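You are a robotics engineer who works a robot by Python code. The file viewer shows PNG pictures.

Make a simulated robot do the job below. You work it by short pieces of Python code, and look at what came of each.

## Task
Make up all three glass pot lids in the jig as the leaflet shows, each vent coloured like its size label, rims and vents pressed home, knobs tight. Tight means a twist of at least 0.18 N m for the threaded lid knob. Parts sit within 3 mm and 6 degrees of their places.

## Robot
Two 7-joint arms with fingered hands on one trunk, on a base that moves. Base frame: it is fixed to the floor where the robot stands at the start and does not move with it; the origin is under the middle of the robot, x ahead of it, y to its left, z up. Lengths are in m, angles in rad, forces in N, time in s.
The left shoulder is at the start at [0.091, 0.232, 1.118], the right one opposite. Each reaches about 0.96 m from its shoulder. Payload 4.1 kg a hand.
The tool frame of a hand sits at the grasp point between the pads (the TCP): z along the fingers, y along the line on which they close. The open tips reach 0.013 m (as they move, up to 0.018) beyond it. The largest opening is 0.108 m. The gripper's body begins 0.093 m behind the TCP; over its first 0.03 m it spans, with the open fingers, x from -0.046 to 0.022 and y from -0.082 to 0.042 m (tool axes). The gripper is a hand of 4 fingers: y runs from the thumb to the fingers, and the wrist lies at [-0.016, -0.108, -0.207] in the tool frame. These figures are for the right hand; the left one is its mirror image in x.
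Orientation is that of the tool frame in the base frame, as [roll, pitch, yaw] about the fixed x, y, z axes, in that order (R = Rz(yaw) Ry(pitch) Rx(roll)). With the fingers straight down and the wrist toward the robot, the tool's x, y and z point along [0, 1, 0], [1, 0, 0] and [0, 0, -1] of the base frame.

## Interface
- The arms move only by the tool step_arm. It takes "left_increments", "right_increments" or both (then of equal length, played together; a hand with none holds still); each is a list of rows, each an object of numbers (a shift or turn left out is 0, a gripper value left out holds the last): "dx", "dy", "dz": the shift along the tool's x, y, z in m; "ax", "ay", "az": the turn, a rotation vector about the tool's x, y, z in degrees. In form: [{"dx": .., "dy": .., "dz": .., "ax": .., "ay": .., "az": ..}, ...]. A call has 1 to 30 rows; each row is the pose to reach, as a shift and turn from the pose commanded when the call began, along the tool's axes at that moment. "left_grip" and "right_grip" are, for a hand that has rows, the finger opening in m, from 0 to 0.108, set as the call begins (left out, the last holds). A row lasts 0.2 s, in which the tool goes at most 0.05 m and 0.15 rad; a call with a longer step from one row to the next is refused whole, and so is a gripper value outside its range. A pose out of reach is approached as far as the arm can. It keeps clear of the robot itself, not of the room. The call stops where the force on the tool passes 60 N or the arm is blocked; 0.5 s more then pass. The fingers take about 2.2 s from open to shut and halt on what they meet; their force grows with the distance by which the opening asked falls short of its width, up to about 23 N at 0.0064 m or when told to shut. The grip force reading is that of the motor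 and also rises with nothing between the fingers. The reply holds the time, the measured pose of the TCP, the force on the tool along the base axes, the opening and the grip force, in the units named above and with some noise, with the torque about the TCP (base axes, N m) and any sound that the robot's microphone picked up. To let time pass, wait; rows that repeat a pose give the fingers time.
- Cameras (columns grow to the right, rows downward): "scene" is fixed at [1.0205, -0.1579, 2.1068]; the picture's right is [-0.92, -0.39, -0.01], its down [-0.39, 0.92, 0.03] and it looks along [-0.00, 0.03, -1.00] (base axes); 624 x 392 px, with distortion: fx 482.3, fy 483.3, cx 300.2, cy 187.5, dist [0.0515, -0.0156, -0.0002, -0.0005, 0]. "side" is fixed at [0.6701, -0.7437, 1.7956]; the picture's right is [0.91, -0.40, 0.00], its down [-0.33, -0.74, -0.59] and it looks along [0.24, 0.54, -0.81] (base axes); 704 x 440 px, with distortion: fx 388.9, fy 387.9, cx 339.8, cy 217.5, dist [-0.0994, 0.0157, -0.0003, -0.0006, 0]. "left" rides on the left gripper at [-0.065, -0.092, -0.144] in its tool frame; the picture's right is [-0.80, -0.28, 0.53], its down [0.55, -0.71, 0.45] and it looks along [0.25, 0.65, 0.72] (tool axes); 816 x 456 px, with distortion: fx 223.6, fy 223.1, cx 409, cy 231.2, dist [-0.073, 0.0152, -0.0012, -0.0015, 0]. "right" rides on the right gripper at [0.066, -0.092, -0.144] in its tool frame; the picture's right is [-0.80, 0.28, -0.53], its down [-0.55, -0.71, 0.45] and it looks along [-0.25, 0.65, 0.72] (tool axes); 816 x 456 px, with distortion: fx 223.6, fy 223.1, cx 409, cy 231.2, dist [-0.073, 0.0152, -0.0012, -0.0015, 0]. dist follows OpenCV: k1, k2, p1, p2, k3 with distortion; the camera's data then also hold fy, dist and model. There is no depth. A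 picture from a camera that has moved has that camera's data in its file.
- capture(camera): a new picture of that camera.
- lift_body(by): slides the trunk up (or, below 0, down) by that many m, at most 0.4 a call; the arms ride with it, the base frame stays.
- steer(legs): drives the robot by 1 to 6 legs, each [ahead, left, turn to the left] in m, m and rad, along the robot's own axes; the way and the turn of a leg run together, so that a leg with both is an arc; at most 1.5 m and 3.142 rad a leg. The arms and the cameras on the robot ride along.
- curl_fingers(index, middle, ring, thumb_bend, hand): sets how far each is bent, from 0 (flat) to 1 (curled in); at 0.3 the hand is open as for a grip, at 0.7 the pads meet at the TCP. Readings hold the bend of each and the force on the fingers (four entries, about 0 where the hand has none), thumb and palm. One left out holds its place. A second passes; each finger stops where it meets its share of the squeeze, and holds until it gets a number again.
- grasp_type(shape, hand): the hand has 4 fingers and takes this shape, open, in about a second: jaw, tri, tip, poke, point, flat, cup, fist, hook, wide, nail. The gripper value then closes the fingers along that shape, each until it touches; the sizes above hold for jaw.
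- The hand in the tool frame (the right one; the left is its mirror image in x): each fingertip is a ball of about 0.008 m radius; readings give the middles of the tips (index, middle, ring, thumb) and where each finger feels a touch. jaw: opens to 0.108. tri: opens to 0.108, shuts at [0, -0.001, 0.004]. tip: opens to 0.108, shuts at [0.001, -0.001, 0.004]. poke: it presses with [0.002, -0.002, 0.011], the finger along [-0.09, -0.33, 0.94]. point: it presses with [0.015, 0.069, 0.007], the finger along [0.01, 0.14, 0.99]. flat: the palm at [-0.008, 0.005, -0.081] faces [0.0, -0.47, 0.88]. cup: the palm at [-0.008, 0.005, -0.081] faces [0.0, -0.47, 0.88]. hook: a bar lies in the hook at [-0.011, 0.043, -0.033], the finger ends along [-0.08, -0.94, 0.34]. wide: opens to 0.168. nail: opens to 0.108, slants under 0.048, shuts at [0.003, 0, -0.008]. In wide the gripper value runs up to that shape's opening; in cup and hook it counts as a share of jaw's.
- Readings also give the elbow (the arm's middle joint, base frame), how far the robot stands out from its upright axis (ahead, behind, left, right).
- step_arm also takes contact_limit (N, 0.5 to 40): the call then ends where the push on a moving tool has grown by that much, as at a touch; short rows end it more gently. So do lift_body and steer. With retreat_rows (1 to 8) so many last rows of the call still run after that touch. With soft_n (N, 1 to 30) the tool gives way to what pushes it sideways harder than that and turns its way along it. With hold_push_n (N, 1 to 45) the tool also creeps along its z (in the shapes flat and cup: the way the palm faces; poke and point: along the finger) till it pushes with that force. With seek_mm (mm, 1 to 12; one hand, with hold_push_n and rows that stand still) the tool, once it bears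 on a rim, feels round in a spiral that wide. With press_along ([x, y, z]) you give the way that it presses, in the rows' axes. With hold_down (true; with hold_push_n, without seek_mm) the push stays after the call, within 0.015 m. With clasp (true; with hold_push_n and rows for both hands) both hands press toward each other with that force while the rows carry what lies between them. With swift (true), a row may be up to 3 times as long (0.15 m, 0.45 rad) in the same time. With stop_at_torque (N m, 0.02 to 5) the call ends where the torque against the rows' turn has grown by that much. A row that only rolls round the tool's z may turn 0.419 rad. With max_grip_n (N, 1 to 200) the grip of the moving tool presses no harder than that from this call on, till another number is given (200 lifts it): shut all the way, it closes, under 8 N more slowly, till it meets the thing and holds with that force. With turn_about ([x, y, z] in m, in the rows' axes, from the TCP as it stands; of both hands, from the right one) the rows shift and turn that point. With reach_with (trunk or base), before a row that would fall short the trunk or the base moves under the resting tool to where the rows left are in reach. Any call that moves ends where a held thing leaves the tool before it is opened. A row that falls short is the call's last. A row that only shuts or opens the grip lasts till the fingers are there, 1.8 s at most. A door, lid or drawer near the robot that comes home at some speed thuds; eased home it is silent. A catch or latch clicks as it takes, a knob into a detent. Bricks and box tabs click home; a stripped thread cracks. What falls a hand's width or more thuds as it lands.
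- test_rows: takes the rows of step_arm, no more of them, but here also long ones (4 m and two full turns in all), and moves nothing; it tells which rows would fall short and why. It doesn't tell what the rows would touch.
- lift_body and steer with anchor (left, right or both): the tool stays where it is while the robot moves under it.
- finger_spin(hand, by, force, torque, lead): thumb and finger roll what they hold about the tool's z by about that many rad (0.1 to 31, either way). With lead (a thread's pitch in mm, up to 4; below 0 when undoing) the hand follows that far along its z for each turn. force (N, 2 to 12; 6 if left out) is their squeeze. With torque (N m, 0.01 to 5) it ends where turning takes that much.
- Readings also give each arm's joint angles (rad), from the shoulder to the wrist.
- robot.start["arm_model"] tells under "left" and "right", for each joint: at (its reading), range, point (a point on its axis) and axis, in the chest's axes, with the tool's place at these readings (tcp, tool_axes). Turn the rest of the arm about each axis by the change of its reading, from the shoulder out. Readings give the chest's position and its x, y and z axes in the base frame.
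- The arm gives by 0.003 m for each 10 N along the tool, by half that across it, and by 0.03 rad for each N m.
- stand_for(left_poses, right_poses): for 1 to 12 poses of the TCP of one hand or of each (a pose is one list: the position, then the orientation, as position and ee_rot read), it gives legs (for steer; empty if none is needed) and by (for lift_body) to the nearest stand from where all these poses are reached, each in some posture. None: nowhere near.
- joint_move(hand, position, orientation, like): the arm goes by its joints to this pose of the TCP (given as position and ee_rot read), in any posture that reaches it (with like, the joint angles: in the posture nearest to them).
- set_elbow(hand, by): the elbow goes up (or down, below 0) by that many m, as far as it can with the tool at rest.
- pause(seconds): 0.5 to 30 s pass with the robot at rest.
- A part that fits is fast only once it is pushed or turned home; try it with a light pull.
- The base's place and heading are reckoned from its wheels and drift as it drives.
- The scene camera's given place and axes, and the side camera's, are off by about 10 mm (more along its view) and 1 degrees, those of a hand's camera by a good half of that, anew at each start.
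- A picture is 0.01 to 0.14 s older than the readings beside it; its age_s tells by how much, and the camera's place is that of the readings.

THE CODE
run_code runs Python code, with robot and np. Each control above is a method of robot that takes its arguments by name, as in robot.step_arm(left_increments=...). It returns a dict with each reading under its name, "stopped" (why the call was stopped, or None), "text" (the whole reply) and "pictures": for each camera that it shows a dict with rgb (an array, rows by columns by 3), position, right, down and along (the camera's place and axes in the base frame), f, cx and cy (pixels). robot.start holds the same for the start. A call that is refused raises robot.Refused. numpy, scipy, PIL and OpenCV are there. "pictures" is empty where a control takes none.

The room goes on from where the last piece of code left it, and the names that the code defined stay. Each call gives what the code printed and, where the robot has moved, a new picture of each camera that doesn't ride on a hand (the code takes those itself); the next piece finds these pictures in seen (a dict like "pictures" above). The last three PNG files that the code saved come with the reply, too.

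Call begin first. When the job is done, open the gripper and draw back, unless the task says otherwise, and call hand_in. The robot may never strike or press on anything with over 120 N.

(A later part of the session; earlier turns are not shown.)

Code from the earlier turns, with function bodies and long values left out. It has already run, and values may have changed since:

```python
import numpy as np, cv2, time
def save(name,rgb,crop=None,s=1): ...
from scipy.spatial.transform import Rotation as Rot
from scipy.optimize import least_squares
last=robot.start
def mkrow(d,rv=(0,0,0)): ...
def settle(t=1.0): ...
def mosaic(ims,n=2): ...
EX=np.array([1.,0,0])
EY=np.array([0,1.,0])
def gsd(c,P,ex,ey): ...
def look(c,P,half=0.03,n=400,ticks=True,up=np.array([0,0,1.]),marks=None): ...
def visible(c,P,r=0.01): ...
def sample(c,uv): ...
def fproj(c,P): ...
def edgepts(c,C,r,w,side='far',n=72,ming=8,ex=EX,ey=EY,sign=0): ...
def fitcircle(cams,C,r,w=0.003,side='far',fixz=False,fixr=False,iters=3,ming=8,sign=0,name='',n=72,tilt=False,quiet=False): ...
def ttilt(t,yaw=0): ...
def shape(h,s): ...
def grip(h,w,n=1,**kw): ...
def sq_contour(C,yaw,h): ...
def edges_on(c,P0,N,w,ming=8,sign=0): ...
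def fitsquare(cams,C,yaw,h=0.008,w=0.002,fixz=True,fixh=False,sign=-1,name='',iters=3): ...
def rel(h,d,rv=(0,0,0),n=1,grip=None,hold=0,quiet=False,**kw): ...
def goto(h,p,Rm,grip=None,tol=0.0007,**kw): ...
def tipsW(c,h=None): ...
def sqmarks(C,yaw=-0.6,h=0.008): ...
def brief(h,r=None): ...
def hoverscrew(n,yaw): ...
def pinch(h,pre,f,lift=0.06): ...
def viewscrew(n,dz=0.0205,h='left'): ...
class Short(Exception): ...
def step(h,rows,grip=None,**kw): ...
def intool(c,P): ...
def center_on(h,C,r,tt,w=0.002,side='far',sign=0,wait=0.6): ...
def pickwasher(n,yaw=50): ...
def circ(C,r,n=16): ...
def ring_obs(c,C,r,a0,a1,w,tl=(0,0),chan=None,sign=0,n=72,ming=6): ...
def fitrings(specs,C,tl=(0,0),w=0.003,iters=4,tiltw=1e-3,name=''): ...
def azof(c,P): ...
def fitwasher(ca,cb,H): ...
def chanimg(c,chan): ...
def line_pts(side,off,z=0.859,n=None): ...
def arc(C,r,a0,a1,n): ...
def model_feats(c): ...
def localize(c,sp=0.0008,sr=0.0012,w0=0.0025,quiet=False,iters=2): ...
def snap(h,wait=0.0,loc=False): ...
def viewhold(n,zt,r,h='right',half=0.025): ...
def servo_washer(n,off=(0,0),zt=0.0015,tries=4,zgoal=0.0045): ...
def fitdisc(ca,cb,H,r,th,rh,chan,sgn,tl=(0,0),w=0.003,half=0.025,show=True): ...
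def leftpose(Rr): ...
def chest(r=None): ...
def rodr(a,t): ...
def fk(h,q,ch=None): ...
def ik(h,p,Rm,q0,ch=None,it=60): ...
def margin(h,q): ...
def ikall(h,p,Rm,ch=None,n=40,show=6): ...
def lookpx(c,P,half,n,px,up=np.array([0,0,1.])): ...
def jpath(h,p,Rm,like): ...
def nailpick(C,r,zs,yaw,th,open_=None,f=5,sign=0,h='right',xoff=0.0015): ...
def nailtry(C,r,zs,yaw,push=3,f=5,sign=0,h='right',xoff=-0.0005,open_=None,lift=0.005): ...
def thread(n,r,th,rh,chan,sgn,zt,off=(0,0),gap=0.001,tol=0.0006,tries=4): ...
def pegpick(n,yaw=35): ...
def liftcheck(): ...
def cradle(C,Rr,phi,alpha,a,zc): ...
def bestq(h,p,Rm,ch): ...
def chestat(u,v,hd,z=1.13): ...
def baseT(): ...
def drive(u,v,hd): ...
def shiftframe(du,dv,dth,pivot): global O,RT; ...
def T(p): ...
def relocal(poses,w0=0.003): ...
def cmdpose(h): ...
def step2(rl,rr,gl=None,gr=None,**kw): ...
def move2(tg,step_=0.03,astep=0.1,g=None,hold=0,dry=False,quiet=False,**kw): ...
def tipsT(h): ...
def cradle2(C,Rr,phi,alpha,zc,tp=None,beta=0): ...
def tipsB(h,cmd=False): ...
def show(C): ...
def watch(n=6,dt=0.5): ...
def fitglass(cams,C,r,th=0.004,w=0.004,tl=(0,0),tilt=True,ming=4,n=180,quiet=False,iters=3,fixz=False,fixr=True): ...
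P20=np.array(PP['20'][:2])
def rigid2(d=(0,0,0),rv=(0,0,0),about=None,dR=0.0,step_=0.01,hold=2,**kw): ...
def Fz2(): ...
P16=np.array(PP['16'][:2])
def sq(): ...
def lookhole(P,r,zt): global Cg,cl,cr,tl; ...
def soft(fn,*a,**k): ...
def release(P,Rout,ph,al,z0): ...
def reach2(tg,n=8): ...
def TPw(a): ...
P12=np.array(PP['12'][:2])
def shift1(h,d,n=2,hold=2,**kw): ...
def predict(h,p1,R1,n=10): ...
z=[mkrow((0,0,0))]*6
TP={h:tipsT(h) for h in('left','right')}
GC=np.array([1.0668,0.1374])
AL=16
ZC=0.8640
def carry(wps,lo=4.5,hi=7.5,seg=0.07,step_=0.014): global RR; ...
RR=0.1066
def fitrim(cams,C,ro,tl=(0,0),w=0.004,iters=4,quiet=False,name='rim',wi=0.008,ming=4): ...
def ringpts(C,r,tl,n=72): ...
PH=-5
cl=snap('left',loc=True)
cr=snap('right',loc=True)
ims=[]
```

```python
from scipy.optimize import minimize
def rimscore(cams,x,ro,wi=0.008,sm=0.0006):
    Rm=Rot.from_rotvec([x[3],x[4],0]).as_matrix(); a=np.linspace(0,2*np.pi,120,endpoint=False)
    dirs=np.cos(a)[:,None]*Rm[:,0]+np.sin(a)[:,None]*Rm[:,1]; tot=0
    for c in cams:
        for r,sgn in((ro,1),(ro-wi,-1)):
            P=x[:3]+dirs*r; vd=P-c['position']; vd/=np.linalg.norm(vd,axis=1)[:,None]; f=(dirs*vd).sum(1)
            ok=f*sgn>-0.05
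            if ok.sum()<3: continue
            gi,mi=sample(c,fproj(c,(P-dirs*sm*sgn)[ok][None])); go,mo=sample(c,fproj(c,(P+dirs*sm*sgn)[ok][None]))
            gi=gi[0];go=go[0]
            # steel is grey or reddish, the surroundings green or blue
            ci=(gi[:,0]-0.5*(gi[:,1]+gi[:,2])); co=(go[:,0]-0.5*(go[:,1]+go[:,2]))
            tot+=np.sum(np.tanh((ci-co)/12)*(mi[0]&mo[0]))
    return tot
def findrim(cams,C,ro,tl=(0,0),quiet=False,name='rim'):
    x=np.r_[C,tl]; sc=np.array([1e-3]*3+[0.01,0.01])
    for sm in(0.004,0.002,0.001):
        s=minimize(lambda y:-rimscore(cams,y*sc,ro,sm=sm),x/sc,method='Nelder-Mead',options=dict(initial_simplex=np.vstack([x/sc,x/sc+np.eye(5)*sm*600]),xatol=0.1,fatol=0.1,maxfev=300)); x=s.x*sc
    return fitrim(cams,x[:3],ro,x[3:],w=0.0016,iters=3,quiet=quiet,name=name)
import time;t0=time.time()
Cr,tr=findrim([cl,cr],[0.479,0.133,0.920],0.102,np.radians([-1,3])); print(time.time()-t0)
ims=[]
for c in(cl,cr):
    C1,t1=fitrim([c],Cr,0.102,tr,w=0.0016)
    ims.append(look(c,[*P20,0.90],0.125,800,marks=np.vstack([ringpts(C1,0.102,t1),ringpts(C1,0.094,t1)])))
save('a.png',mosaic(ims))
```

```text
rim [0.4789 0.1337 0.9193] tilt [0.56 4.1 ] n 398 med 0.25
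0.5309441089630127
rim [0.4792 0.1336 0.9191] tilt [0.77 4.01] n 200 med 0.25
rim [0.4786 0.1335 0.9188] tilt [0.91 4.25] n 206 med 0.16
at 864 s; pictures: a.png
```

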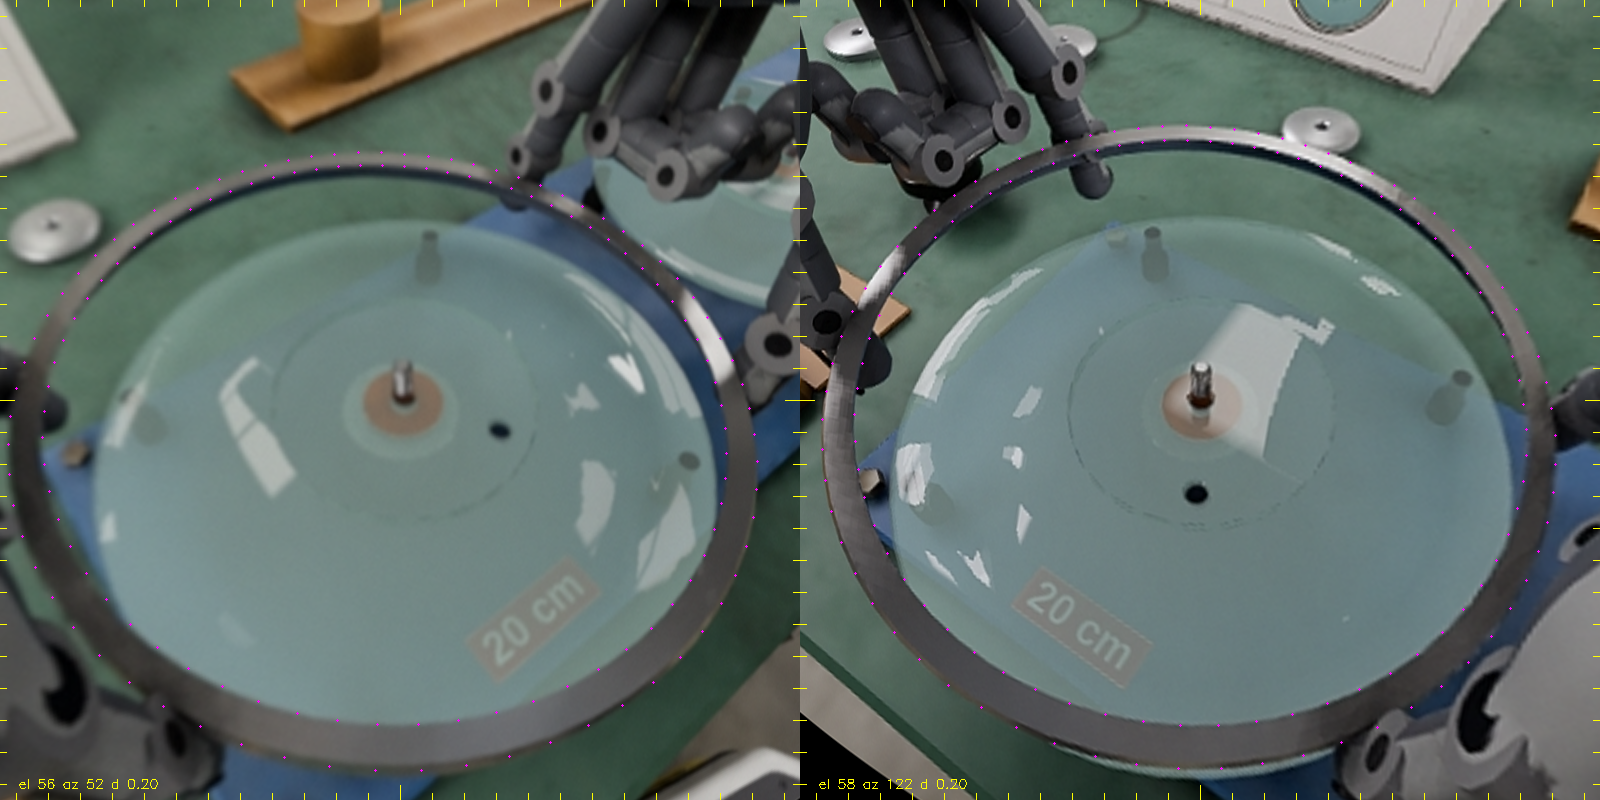

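```python
GL={'20':np.array([0.4811,0.1305,0.887]),'16':np.array([0.690,0.129,0.887]),'12':np.array([0.8597,0.1279,0.8875])}
def roll1(h,deg,out=0.0):
    tg={k:cmdpose(k) for k in('left','right')}
    p,Rm=tg[h]; tc=last[h+'_touch']; ti,tt=tipsT(h)
    a=p+Rm@np.array(tc[0] if tc[0] is not None else ti); b=p+Rm@np.array(tc[3] if tc[3] is not None else tt)
    ax=Rm@(ti-tt); ax[2]=0; ax/=np.linalg.norm(ax); m=(a+b)/2
    Q=Rot.from_rotvec(ax*np.radians(deg)).as_matrix()
    tg[h]=(m+Q@(p-m),Q@Rm)
    return move2(tg,0.004,0.03,hold=2,quiet=True)
def hold_state(): print('sq %.1f Fz %.1f'%(sq(),Fz2()),[[last[h+'_finger forces'][q] for q in(0,4)] for h in('left','right')],[[None if last[h+'_touch'][q] is None else round(last[h+'_touch'][q][2]*1e3,1) for q in(0,3)] for h in('left','right')],last['left_gripper_width'],last['right_gripper_width'])
soft(rigid2,(0.002,-0.003,-0.004),(-0.8,-4.1,0),about=Cr,step_=0.004); hold_state()
soft(roll1,'left',12); hold_state()
def measure(n,Cguess,tl0=(0,0),glass=True,pic=True):
    global cl,cr,Cr,tr
    ro={'20':0.102,'16':0.082,'12':0.062}[n]
    cl=snap('left',loc=True);cr=snap('right',loc=True)
    Cr,tr=findrim([cl,cr],Cguess,ro,tl0)
    ims=[];ds=[]
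    for c in(cl,cr):
        C1,t1=fitrim([c],Cr,ro,tr,w=0.0016,quiet=True)
        if glass: Cg,_=fitglass([c],GL[n],ro-0.003,w=0.002,tilt=False,quiet=True,fixz=True)
        else: Cg=GL[n]
        print(c['hand'],'rim',C1,np.degrees(t1).round(2),'glass',Cg,'d',((C1-Cg)*1e3).round(1)); ds.append(C1-Cg)
        ims.append(look(c,GL[n]+[0,0,0.006],ro*1.2,700,marks=np.vstack([ringpts(C1,ro,t1,36),ringpts(C1,ro-0.008,t1,36)])))
    if pic: save('a.png',mosaic(ims))
    return np.array(ds)
ds=measure('20',GL['20']+[0,0,0.028]); show(P20)
```

```text
sq 6.0 Fz -0.8 [[4.0, 3.0], [3.0, 3.9]] [[-14.8, -8.2], [0.6, 3.3]] 0.0901 0.0929
sq 6.7 Fz -0.8 [[4.4, 3.2], [3.3, 4.3]] [[-17.0, -17.6], [0.2, 3.0]] 0.0905 0.0929
loc left dp [-0.1 -0.3  0.8] dr [ 0.01 -0.01  0.  ] n 105 inl 46
loc right dp [-0.6 -0.2  1. ] dr [0.   0.02 0.05] n 156 inl 73
rim [0.4799 0.1303 0.9161] tilt [0.27 0.08] n 409 med 0.24
left rim [0.4801 0.1302 0.9161] [0.37 0.06] glass [0.4806 0.1306 0.887 ] d [-0.5 -0.4 29.1]
right rim [0.4801 0.1304 0.9157] [0.37 0.35] glass [0.4809 0.1311 0.887 ] d [-0.8 -0.7 28.7]
left r [0.1071 0.1084] z [0.8951 0.8937] az [ 146. -153.] F [-7.06  0.93 -0.23] ff [4.4, 0.1, 0.0, 0.1, 3.2, 0.0] w 0.0905
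right r [0.1083 0.111 ] z [0.9055 0.908 ] az [ 24. -37.] F [ 6.23 -1.09 -0.54] ff [3.3, 0.0, 0.0, 0.0, 4.3, 0.0] w 0.0929
at 867 s; pictures: scene, side, a.png
```

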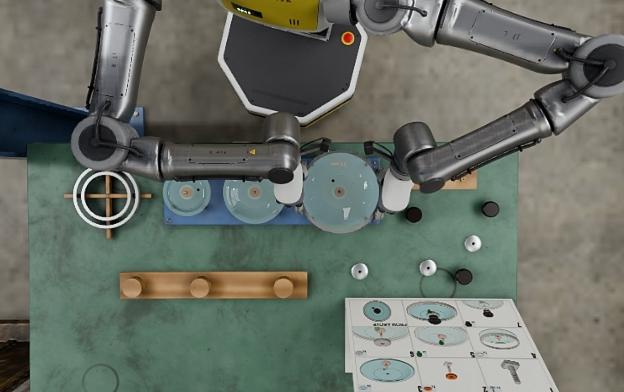

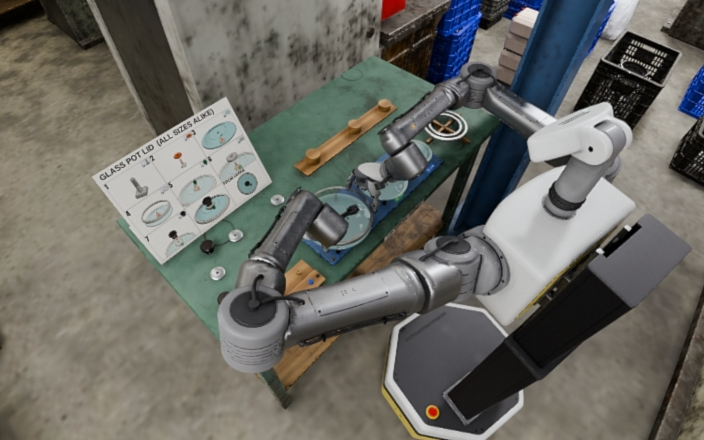

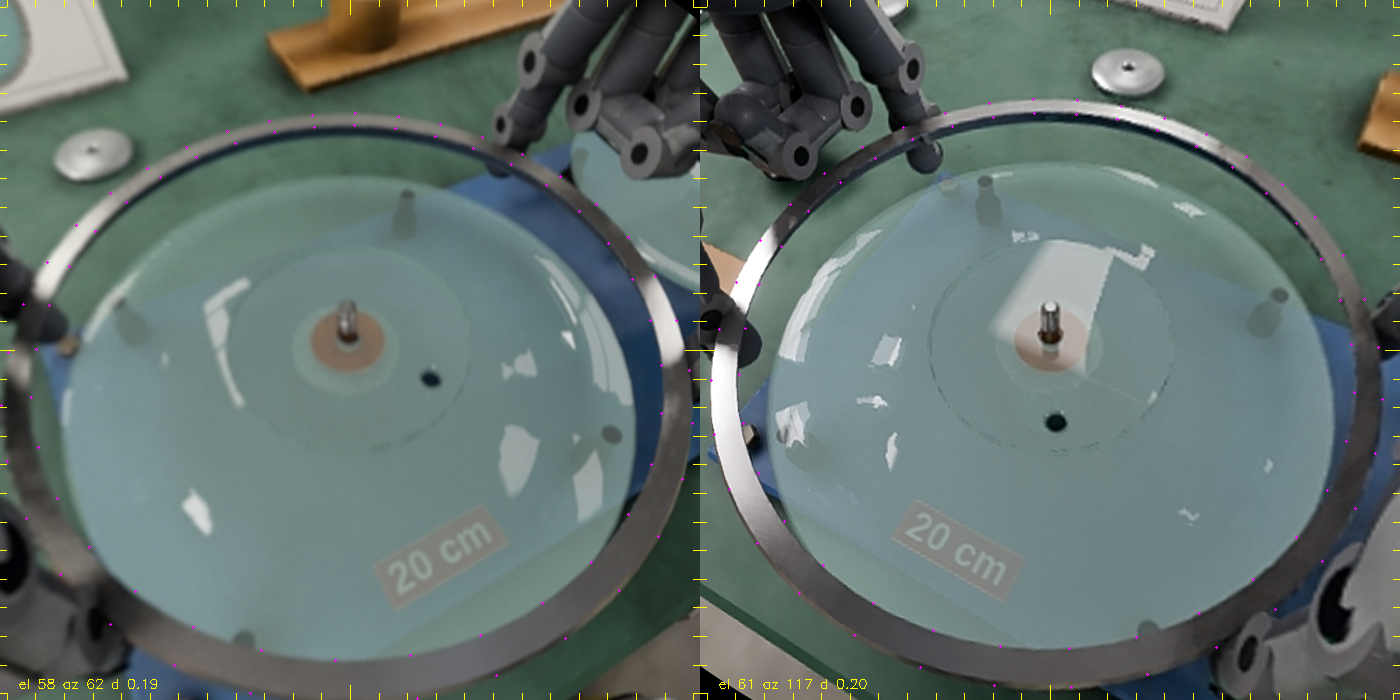

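```python
soft(rigid2,(0.0007,0.0005,-0.017),(-0.3,-0.2,0),about=Cr,step_=0.004,hold=3); hold_state()
ds=measure('20',GL['20']+[0,0,0.012]); show(P20)
```

```text
sq 5.2 Fz -0.9 [[4.3, 1.7], [2.5, 3.3]] [[-17.2, -18.1], [0.8, 2.7]] 0.09 0.0929
loc left dp [-0.2 -0.5 -0.1] dr [0.01 0.02 0.01] n 96 inl 46
loc right dp [-0.4 -0.1  0.8] dr [0.01 0.03 0.06] n 140 inl 65
rim [0.481  0.1304 0.8991] tilt [ 0.04 -0.77] n 411 med 0.24
left rim [0.4811 0.1302 0.8991] [ 0.09 -0.7 ] glass [0.4806 0.1311 0.887 ] d [ 0.5 -0.8 12.1]
right rim [0.4814 0.1307 0.8987] [-0.04 -0.35] glass [0.4806 0.1311 0.887 ] d [ 0.8 -0.3 11.7]
left r [0.1072 0.1088] z [0.8785 0.8777] az [ 146. -154.] F [-5.16  1.   -0.06] ff [4.3, 0.0, 0.0, 0.0, 1.7, 0.1] w 0.09
right r [0.1105 0.1116] z [0.8892 0.8922] az [ 24. -36.] F [ 5.18 -1.09 -0.85] ff [2.5, 0.0, 0.0, 0.1, 3.3, 0.1] w 0.0929
at 869 s; pictures: scene, side, a.png
```

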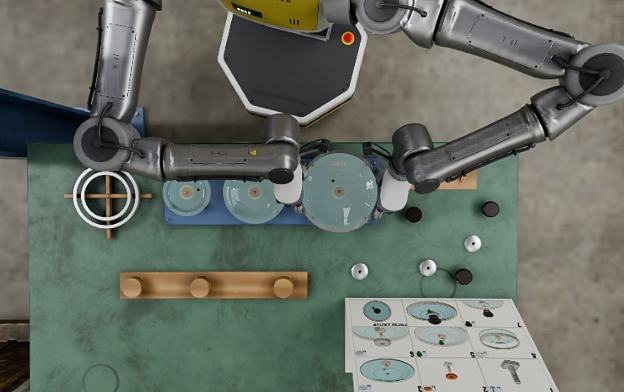

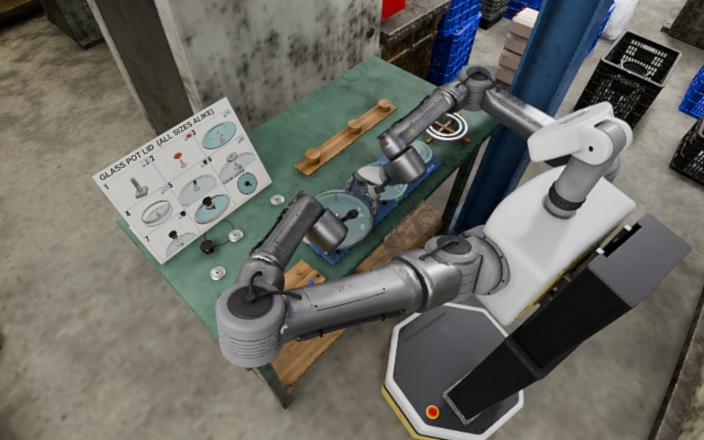

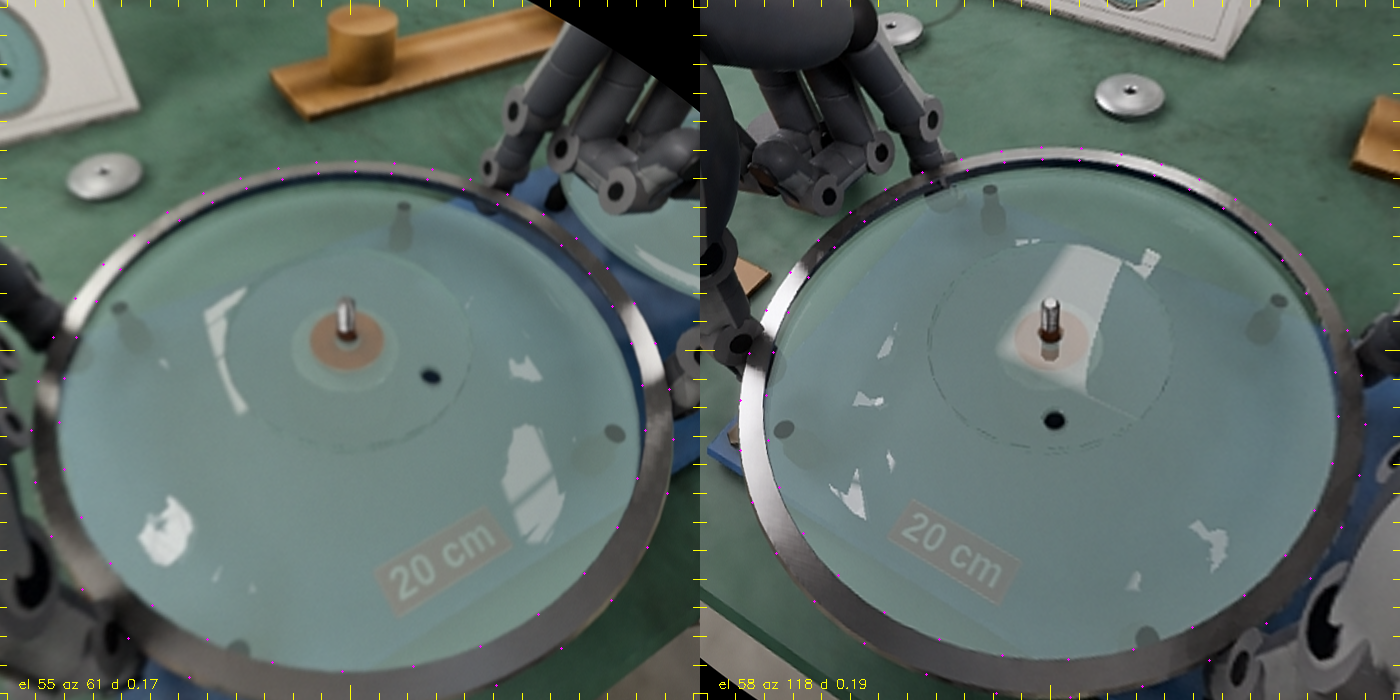

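```python
soft(rigid2,(-0.0003,0.0003,-0.003),(0,0.4,0),about=Cr,step_=0.002,hold=3); hold_state()
for i in range(4):
    if Fz2()>1.5: break
    soft(rigid2,(0,0,-0.0015),step_=0.002,hold=3); hold_state(); print(last['left_mean force'][2],last['right_mean force'][2], 'sound' in last['text'])
ds=measure('20',[*Cr[:2],tipsB('right')[[0,3],2].mean()+0.009],glass=False); show(P20)
```

```text
sq 5.5 Fz -1.0 [[3.8, 2.6], [2.6, 3.7]] [[-16.4, -17.7], [0.4, 2.6]] 0.09 0.0929
sq 5.3 Fz -0.8 [[3.8, 2.6], [2.7, 3.6]] [[-17.5, -17.8], [1.6, 2.5]] 0.09 0.0929
-0.13 -0.63 False
sq 5.7 Fz -0.1 [[3.9, 2.8], [2.8, 3.9]] [[-17.8, -18.1], [0.7, 3.4]] 0.09 0.0929
0.04 -0.15 False
sq 6.7 Fz -0.6 [[3.8, 3.6], [3.5, 3.7]] [[-17.2, -17.9], [0.4, 2.8]] 0.09 0.0929
-0.12 -0.5 False
sq 5.8 Fz -0.5 [[3.4, 3.2], [3.3, 3.2]] [[-16.9, -18.5], [1.4, 3.3]] 0.09 0.0929
0.02 -0.51 False
loc left dp [-0.4  0.7 -0.8] dr [0.01 0.02 0.03] n 77 inl 34
loc right dp [0.5 0.3 0.6] dr [0.04 0.03 0.  ] n 144 inl 72
rim [0.4802 0.1316 0.8896] tilt [-0.13 -0.18] n 411 med 0.20
left rim [0.4805 0.1314 0.8894] [ 0.01 -0.13] glass [0.4811 0.1305 0.887 ] d [-0.6  0.9  2.4]
right rim [0.4803 0.1317 0.8892] [0.   0.09] glass [0.4811 0.1305 0.887 ] d [-0.8  1.2  2.2]
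left r [0.1077 0.1082] z [0.8686 0.8709] az [ 146. -154.] F [-5.98  0.69  0.02] ff [3.4, 0.1, 0.0, 0.0, 3.2, 0.1] w 0.09
right r [0.1077 0.1103] z [0.8798 0.8827] az [ 24. -37.] F [ 5.65 -0.33 -0.51] ff [3.3, 0.0, 0.1, 0.0, 3.2, 0.1] w 0.0929
at 874 s; pictures: scene, side, a.png
```

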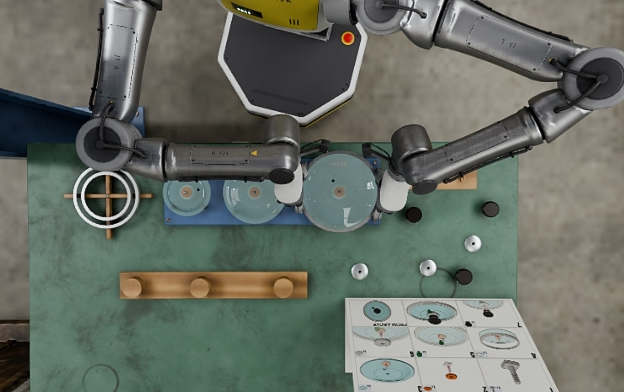

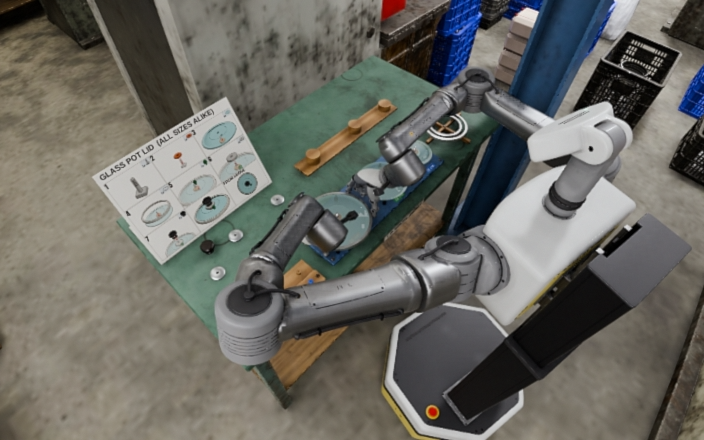

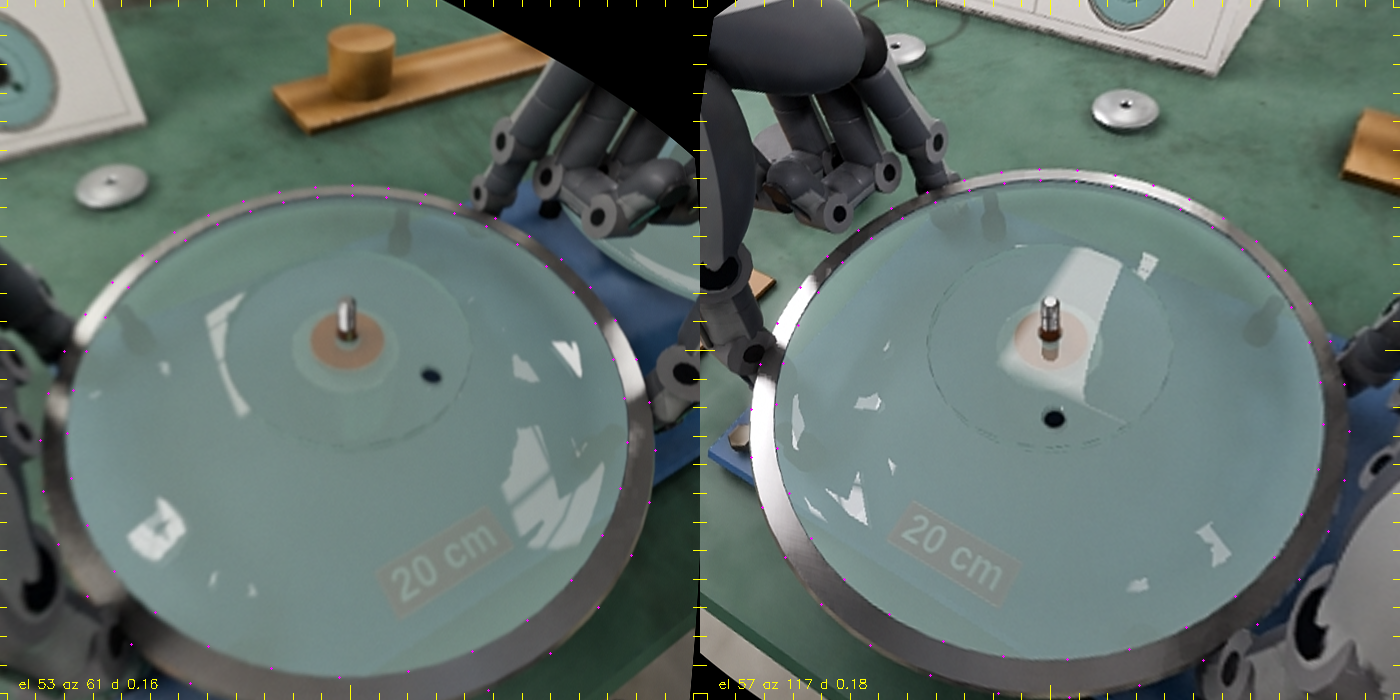

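```python
for i in range(3):
    soft(rigid2,(0,0,-0.001),step_=0.002,hold=3); hold_state(); print(last['left_mean force'][2],last['right_mean force'][2], [l for l in last['text'].split('\n') if 'sound' in l or 'click' in l])
    if Fz2()>2: break
ds=measure('20',Cr,glass=False,pic=False); show(P20)
for i in range(4):
    r=soft(rigid2,(0,0,0.0003),dR=0.0035,step_=0.002,hold=1)
show(P20)
rigid2((0,0,0.03),dR=0.003,step_=0.008,hold=2)
ds=measure('20',Cr,glass=False)
```

```text
sq 5.8 Fz -0.2 [[3.9, 3.1], [3.2, 3.7]] [[-16.3, -18.0], [-0.4, 3.9]] 0.09 0.0929
0.16 -0.37 []
sq 5.9 Fz -0.3 [[4.0, 3.3], [3.4, 3.4]] [[-17.0, -18.7], [0.3, 2.9]] 0.09 0.0929
0.25 -0.57 []
sq 5.9 Fz 2.9 [[5.0, 4.1], [3.0, 3.7]] [[-17.2, 2.7], [0.3, 2.9]] 0.0899 0.0929
2.37 0.57 []
loc left dp [-0.4  0.2 -0.4] dr [-0.01  0.01  0.01] n 83 inl 30
loc right dp [-0.5  0.2  0.8] dr [0.02 0.06 0.  ] n 138 inl 67
rim [0.4809 0.1313 0.8875] tilt [0.12 0.62] n 404 med 0.18
left rim [0.4811 0.1312 0.8872] [0.28 0.49] glass [0.4811 0.1305 0.887 ] d [-0.   0.7  0.2]
right rim [0.481  0.1314 0.8871] [0.24 0.87] glass [0.4811 0.1305 0.887 ] d [-0.1  0.9  0.1]
left r [0.1074 0.1081] z [0.8667 0.8687] az [ 145. -154.] F [-5.41  1.21  2.37] ff [5.0, 0.0, 0.1, 0.0, 4.1, 0.0] w 0.0899
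right r [0.1093 0.1117] z [0.8755 0.8784] az [ 24. -37.] F [ 6.26 -0.94  0.57] ff [3.0, 0.0, 0.1, 0.0, 3.7, 0.0] w 0.0929
left t 878.5 p [0.3864 0.138  0.8705] ori [-0.44 -8.19 -1.73] F [ 0.6 -0.3  0.8] T [ 0.01 -0.07 -0.03] w 0.0918 gf 0.6 stop stopped in row 3 (right hand): the held thing left the tool; the commanded pose is now the measured one
right t 878.5 p [0.575  0.1215 0.8823] ori [-1.01 11.86 -8.77] F [ 0.4  0.1 -0.1] T [ 0.02 -0.01 -0.02] w 0.0939 gf 0.0 stop stopped in row 3 (right hand): the held thing left the tool; the commanded pose is now the measured one
(released)
left r [0.1143 0.1166] z [0.8669 0.8679] az [ 148. -156.] F [0.   0.76 1.  ] ff [0.6, 0.0, 0.0, 0.0, 0.1, 0.1] w 0.0938
right r [0.12   0.1222] z [0.8794 0.8843] az [ 21. -33.] F [ 1.06 -0.57  0.  ] ff [0.0, 0.0, 0.1, 0.0, 0.1, 0.1] w 0.0938
loc left dp [0.3 0.3 0.1] dr [ 0.04 -0.04  0.05] n 100 inl 51
loc right dp [-0.5 -0.   0.7] dr [0.02 0.04 0.02] n 174 inl 74
rim [0.4813 0.1308 0.8867] tilt [0.19 0.27] n 423 med 0.20
left rim [0.4812 0.1309 0.8865] [0.2  0.04] glass [0.4811 0.1305 0.887 ] d [ 0.1  0.4 -0.5]
right rim [0.4812 0.1308 0.8864] [0.38 0.44] glass [0.4811 0.1305 0.887 ] d [ 0.1  0.3 -0.6]
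at 883 s; pictures: scene, side, a.png
```

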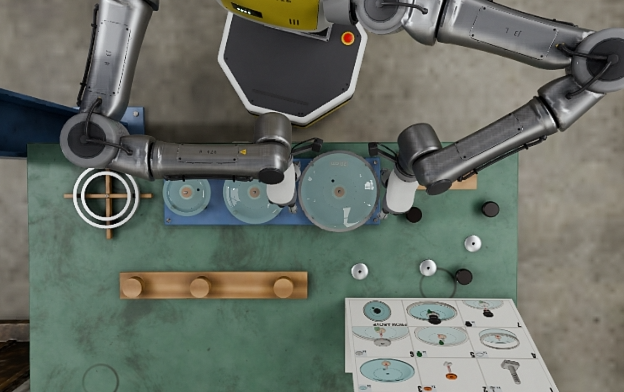

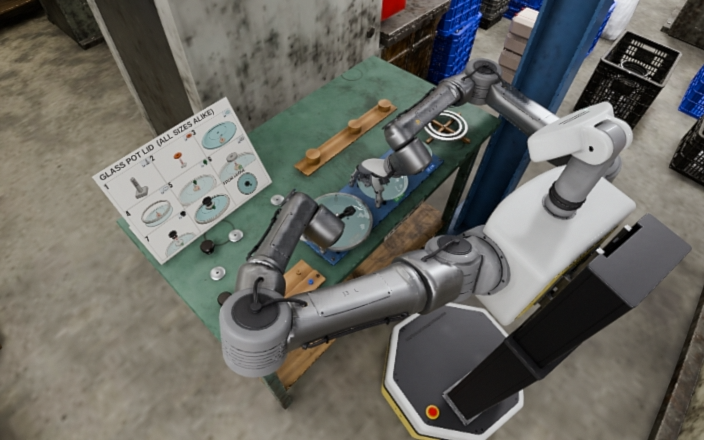

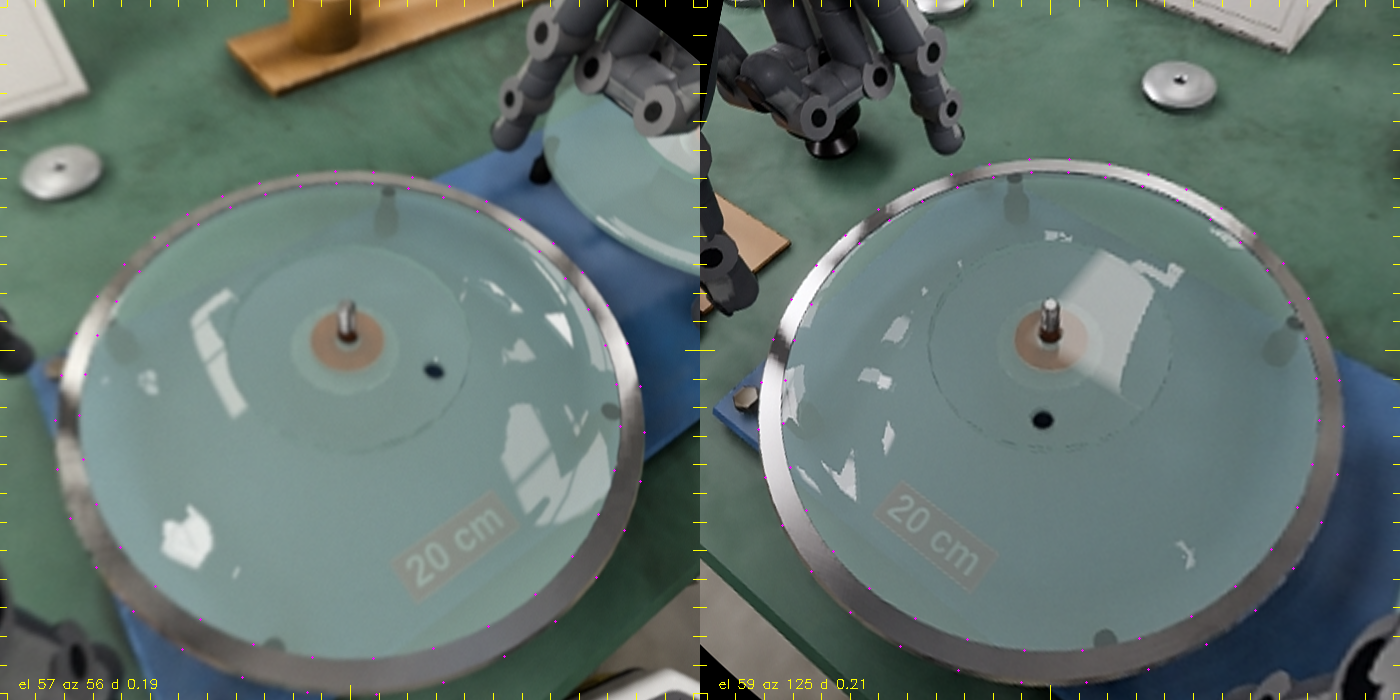

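```python
def sounds(r=None):
    r=r or last
    return [l for l in r['text'].split('\n') if any(k in l.lower() for k in('sound','click','crack','thud','heard'))]
C20=np.array([0.4812,0.1308])
TP={h:tipsT(h) for h in('left','right')}
move2(cradle2(C20,0.110,-5,8,0.915,TP),0.01,0.05,hold=0,quiet=True)
move2(cradle2(C20,0.098,-5,6,0.902,TP),0.006,0.05,hold=3,quiet=True); show(C20)
move2(cradle2(C20,0.098,-5,6,0.893,TP),0.002,0.05,hold=0,contact_limit=2,quiet=True); show(C20)
zz=[mkrow((0,0,0))]*8
for f in(6,12):
    r=step2(zz,zz,hold_push_n=f); print(f,sounds(r),r['stopped']); show(C20)
print(last['left_touch'],last['right_touch'])
cl=snap('left');cr=snap('right')
save('a.png',mosaic([look(cl,[*C20,0.89],0.125,700),look(cr,[*C20,0.89],0.125,700)]))
```

```text
left r [0.0971 0.0976] z [0.9006 0.9011] az [ 141. -151.] F [-0.08  0.34 -0.32] ff [0.1, 0.1, 0.0, 0.1, 0.1, 0.1] w 0.0937
right r [0.097  0.0976] z [0.9024 0.9027] az [ 30. -40.] F [-0.13 -0.14 -0.14] ff [0.0, 0.0, 0.1, 0.1, 0.0, 0.0] w 0.0938
left t 886.6 p [0.403  0.1377 0.9027] ori [-0.09 -6.19 -2.24] F [-0.1 -0.3  1. ] T [-0.   -0.01  0.02] w 0.0937 gf 0.0 stop stopped in row 3 (right hand): the force on the tool changed by as much as was asked; the commanded pose now l heard: snap
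right t 886.6 p [0.558  0.125  0.9028] ori [ 1.7   6.13 -8.32] F [-0.7 -0.4 -0.5] T [-0.03 -0.01 -0.02] w 0.0937 gf 0.1 stop stopped in row 3 (right hand): the force on the tool changed by as much as was asked; the commanded pose now l heard: snap
left r [0.0979 0.0978] z [0.8986 0.8991] az [ 141. -152.] F [-0.12 -0.28  1.  ] ff [0.0, 0.1, 0.0, 0.1, 0.0, 0.0] w 0.0937
right r [0.0973 0.097 ] z [0.8988 0.8993] az [ 30. -40.] F [-0.7  -0.35 -0.5 ] ff [0.0, 0.1, 0.1, 0.1, 0.4, 0.0] w 0.0937
6 [] None
left r [0.0969 0.0971] z [0.8952 0.8966] az [ 140. -151.] F [-0.65  0.85  4.98] ff [0.5, 0.0, 0.0, 0.1, 4.7, 0.0] w 0.0912
right r [0.0969 0.0958] z [0.898  0.8976] az [ 30. -39.] F [-0.04  1.31  5.32] ff [0.1, 0.0, 0.0, 0.1, 6.6, 0.1] w 0.0969
12 [] None
left r [0.0943 0.0944] z [0.8971 0.8979] az [ 142. -152.] F [-1.89  0.31 11.69] ff [5.9, 0.1, 0.0, 0.1, 6.4, 0.0] w 0.0924
right r [0.0958 0.095 ] z [0.8971 0.8977] az [ 30. -40.] F [ 1.94  2.21 10.87] ff [0.0, 0.0, 0.1, 0.0, 12.2, 0.0] w 0.0969
[[0.001, 0.0558, 0.0119], None, None, [0.0074, -0.0575, 0.0111]] [None, None, None, [-0.0074, -0.0604, 0.0107]]
at 891 s; pictures: scene, side, a.png
```

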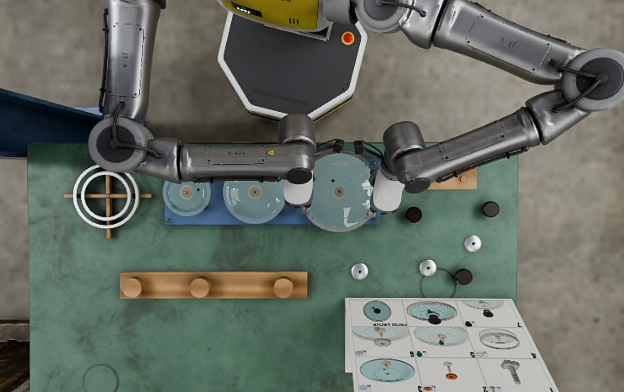

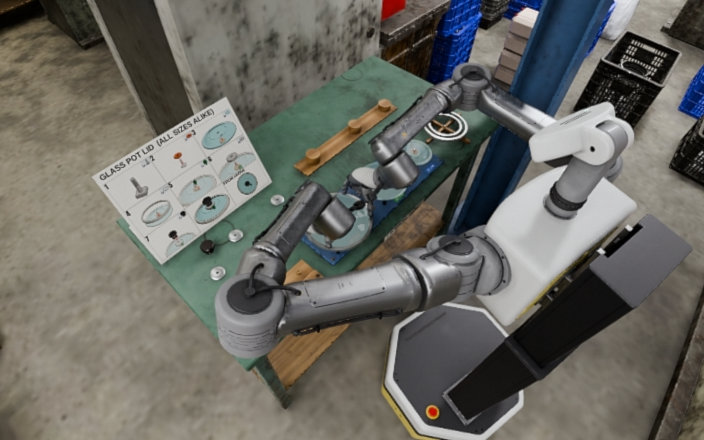

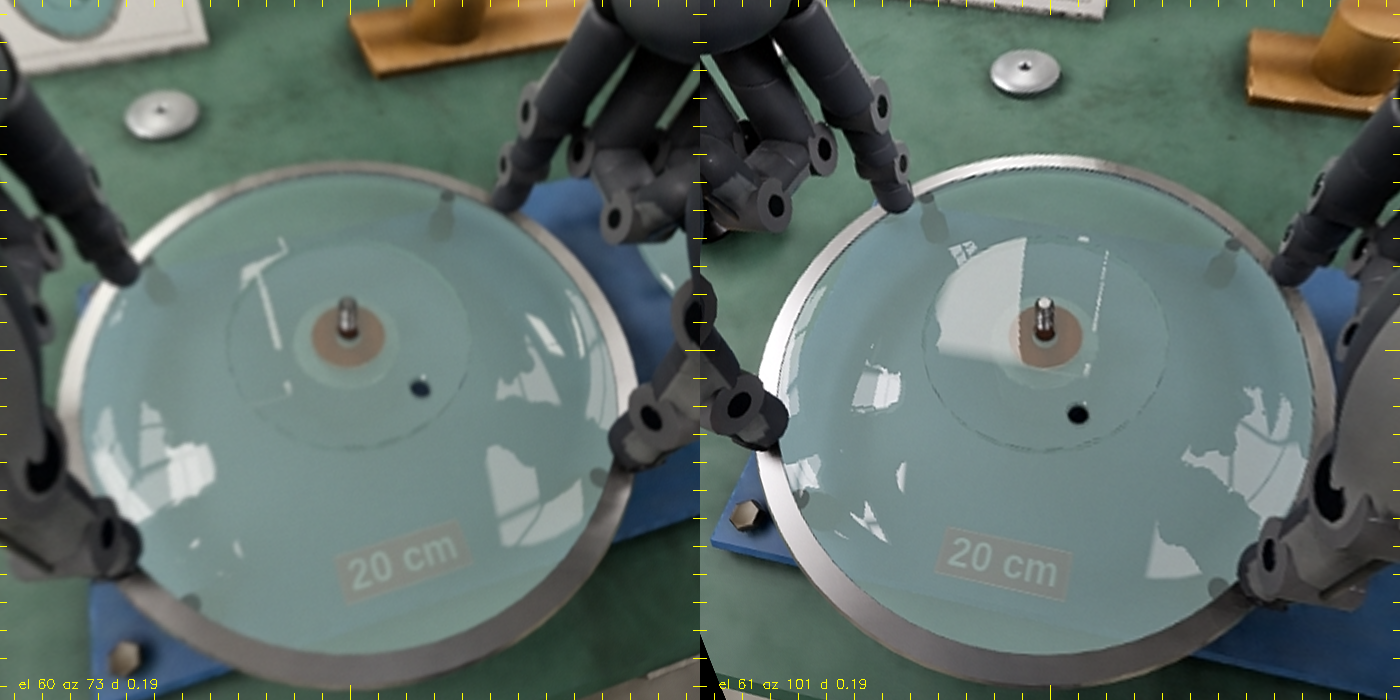

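```python
TP2={'left':TP['left'],'right':(TP['right'][0]*[1,1,0]+[0,0,0.0035],TP['right'][1]*[1,1,0]+[0,0,0.0030])}
move2(cradle2(C20,0.0985,-5,6,0.902,TP2),0.003,0.05,hold=1,quiet=True)
move2(cradle2(C20,0.0985,-5,6,0.893,TP2),0.002,0.05,hold=0,contact_limit=2,quiet=True)
r=step2(zz,zz,hold_push_n=16); print(sounds(r),r['stopped']); show(C20)
soft(move2,cradle2(C20,0.0985,-5,6,0.905,TP2),0.004,0.05,hold=0,quiet=True)
move2(cradle2(C20,0.115,-5,14,0.92,TP2),0.01,0.05,hold=2,quiet=True)
ds=measure('20',[*C20,0.887],glass=False)
```

```text
left t 893.8 p [0.4031 0.1381 0.9005] ori [-0.15 -6.13 -2.19] F [0.1 0.6 0.5] T [-0.    0.02  0.02] w 0.0912 gf 0.0 stop stopped in row 5 (right hand): the force on the tool changed by as much as was asked; the commanded pose now l
right t 893.8 p [0.5586 0.1239 0.9015] ori [ 0.15  6.02 -8.26] F [ 0.5 -0.6  0. ] T [-0.02  0.01 -0.01] w 0.0902 gf 0.0 stop stopped in row 5 (right hand): the force on the tool changed by as much as was asked; the commanded pose now l
[] None
left r [0.0967 0.0972] z [0.8972 0.8973] az [ 141. -151.] F [-1.96  0.92 14.59] ff [6.2, 0.1, 0.0, 0.0, 8.2, 0.0] w 0.092
right r [0.0963 0.0982] z [0.8969 0.898 ] az [ 30. -39.] F [ 1.88  0.64 14.45] ff [7.0, 0.1, 0.0, 0.0, 9.6, 0.0] w 0.0966
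loc left dp [-0.3  0.4  0.1] dr [0.01 0.02 0.07] n 136 inl 66
loc right dp [-0.2  0.9  0.8] dr [0.05 0.01 0.03] n 158 inl 84
rim [0.4808 0.1313 0.8868] tilt [0.11 0.33] n 435 med 0.24
left rim [0.4807 0.1315 0.8866] [-0.15 -0.05] glass [0.4811 0.1305 0.887 ] d [-0.4  1.  -0.4]
right rim [0.4807 0.1312 0.8864] [0.38 0.5 ] glass [0.4811 0.1305 0.887 ] d [-0.4  0.7 -0.6]
at 898 s; pictures: scene, side, a.png
```

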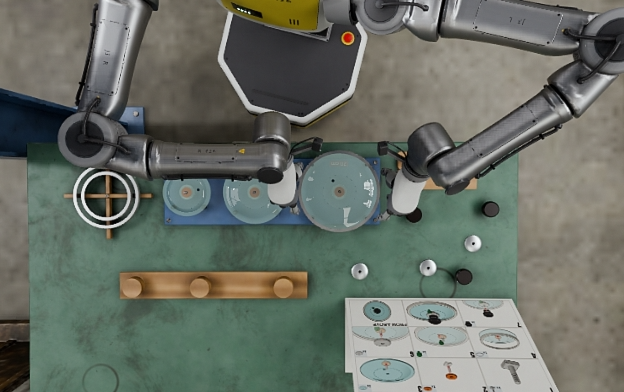

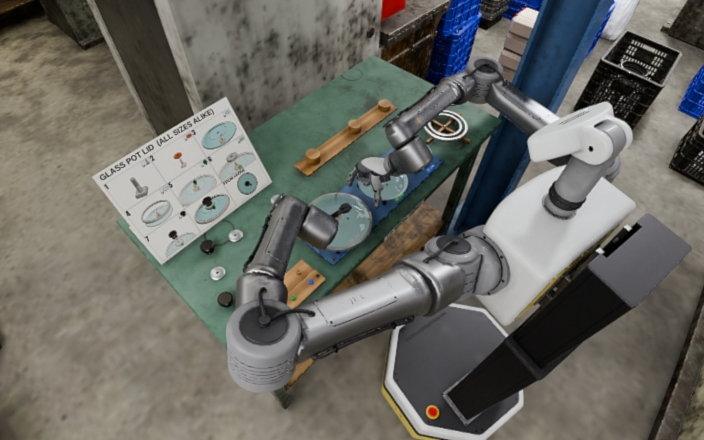

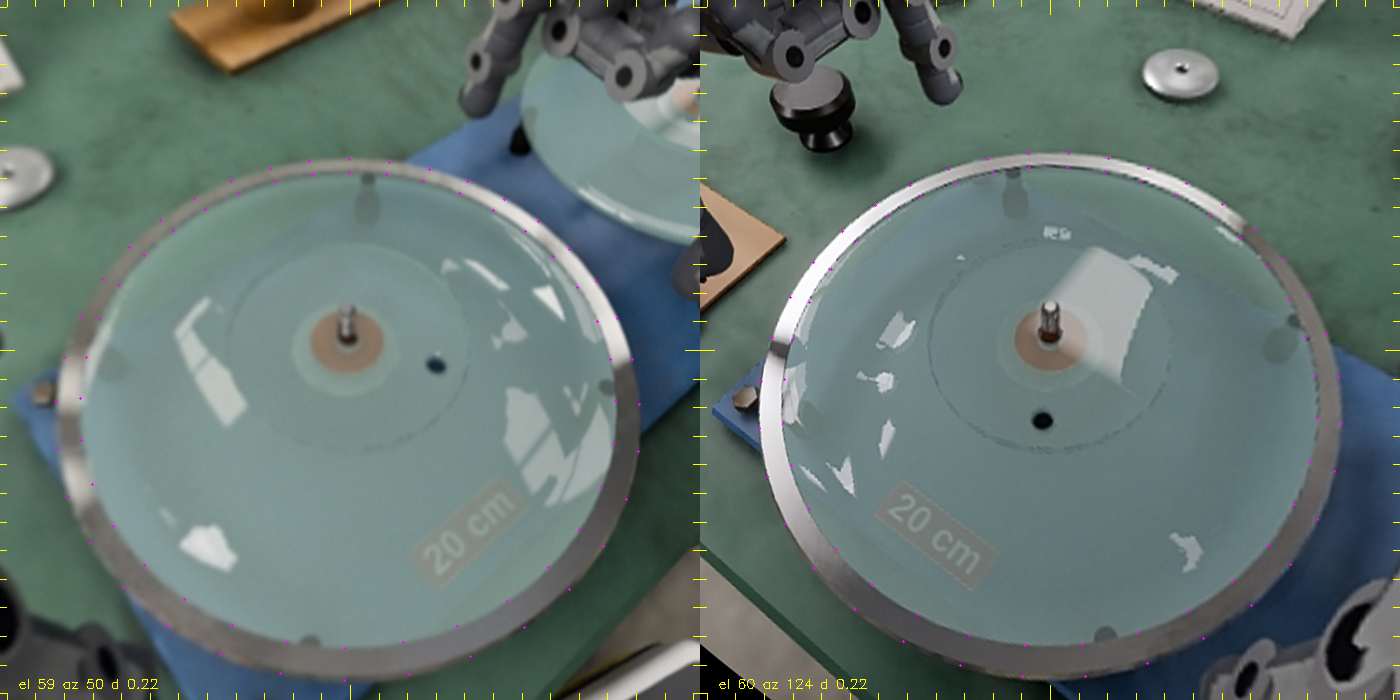

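```python
HEARD=[]
def upd(r):
    global last
    if 'left_position' in r: last=r
    for l in r.get('text','').split('\n'):
        if 'heard' in l: HEARD.append((r.get('time_s'),l)); print('>>>',r.get('time_s'),l)
    return r
move2(cradle2(C20,0.11,-5,14,0.96,TP2),0.02,0.05,hold=0,quiet=True)
step2(z,z,0.080,0.080); settle(0.6)
TP={h:tipsT(h) for h in('left','right')}; print(TP)
def tidy(TP):
    return {h:(np.array([TP[h][0][0],TP[h][0][1],0.0043]),np.array([TP[h][1][0],TP[h][1][1],0.0029])) for h in TP}
TP=tidy(TP)
AL=12;PH=-45
RC=np.array([1.0652,0.1352])
for C_,ph in((P16,-20),(P12,-33),(RC,PH)):
    move2(cradle2(C_,0.098,ph,AL,0.96,TP),0.035,0.08,quiet=True)
print('elbow',T(np.array(last['right_elbow'])),fk('right',last['right_joint angles'])[2][4])
move2(cradle2(RC,0.096,PH,AL,0.89,TP),0.015,0.08,hold=3,quiet=True); show(RC)
cl=snap('left');cr=snap('right')
for cs in([cl],[cr],[cl,cr]): Cr,tr=fitrim(cs,[*RC,0.8722],0.082,w=0.002)
for c in(cl,cr): print(np.linalg.norm(tipsW(c)[[0,3],:2]-Cr[:2],axis=1),tipsW(c)[[0,3],2])
print(reach2(cradle2(P16,0.089,-28,AL,0.88,TP)))
```

```text
{'left': (array([0.    , 0.0475, 0.0054]), array([ 0.0055, -0.0481,  0.0019])), 'right': (array([0.0005, 0.0481, 0.0042]), array([-0.005 , -0.0477,  0.0029]))}
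elbow [ 1.2326 -0.3284  1.2358] [ 1.2172 -0.2206  1.2283]
left r [0.0973 0.0956] z [0.8899 0.892 ] az [104. 164.] F [-0.15 -0.04 -0.32] ff [0.1, 0.0, 0.0, 0.0, 0.1, 0.0] w 0.0796
right r [0.0949 0.0949] z [0.8907 0.8907] az [-15. -75.] F [0.1  0.09 0.02] ff [0.0, 0.0, 0.0, 0.0, 0.0, 0.0] w 0.0812
rim [1.0661 0.1353 0.8734] tilt [0.31 0.09] n 206 med 0.30
rim [1.0646 0.1348 0.8718] tilt [ 0.37 -0.21] n 211 med 0.18
rim [1.0658 0.135  0.8725] tilt [-0.24  0.99] n 353 med 0.34
[0.0973 0.0964] [0.8898 0.8918]
[0.0952 0.0954] [0.8905 0.8903]
ok
at 911 s; pictures: scene, side
```

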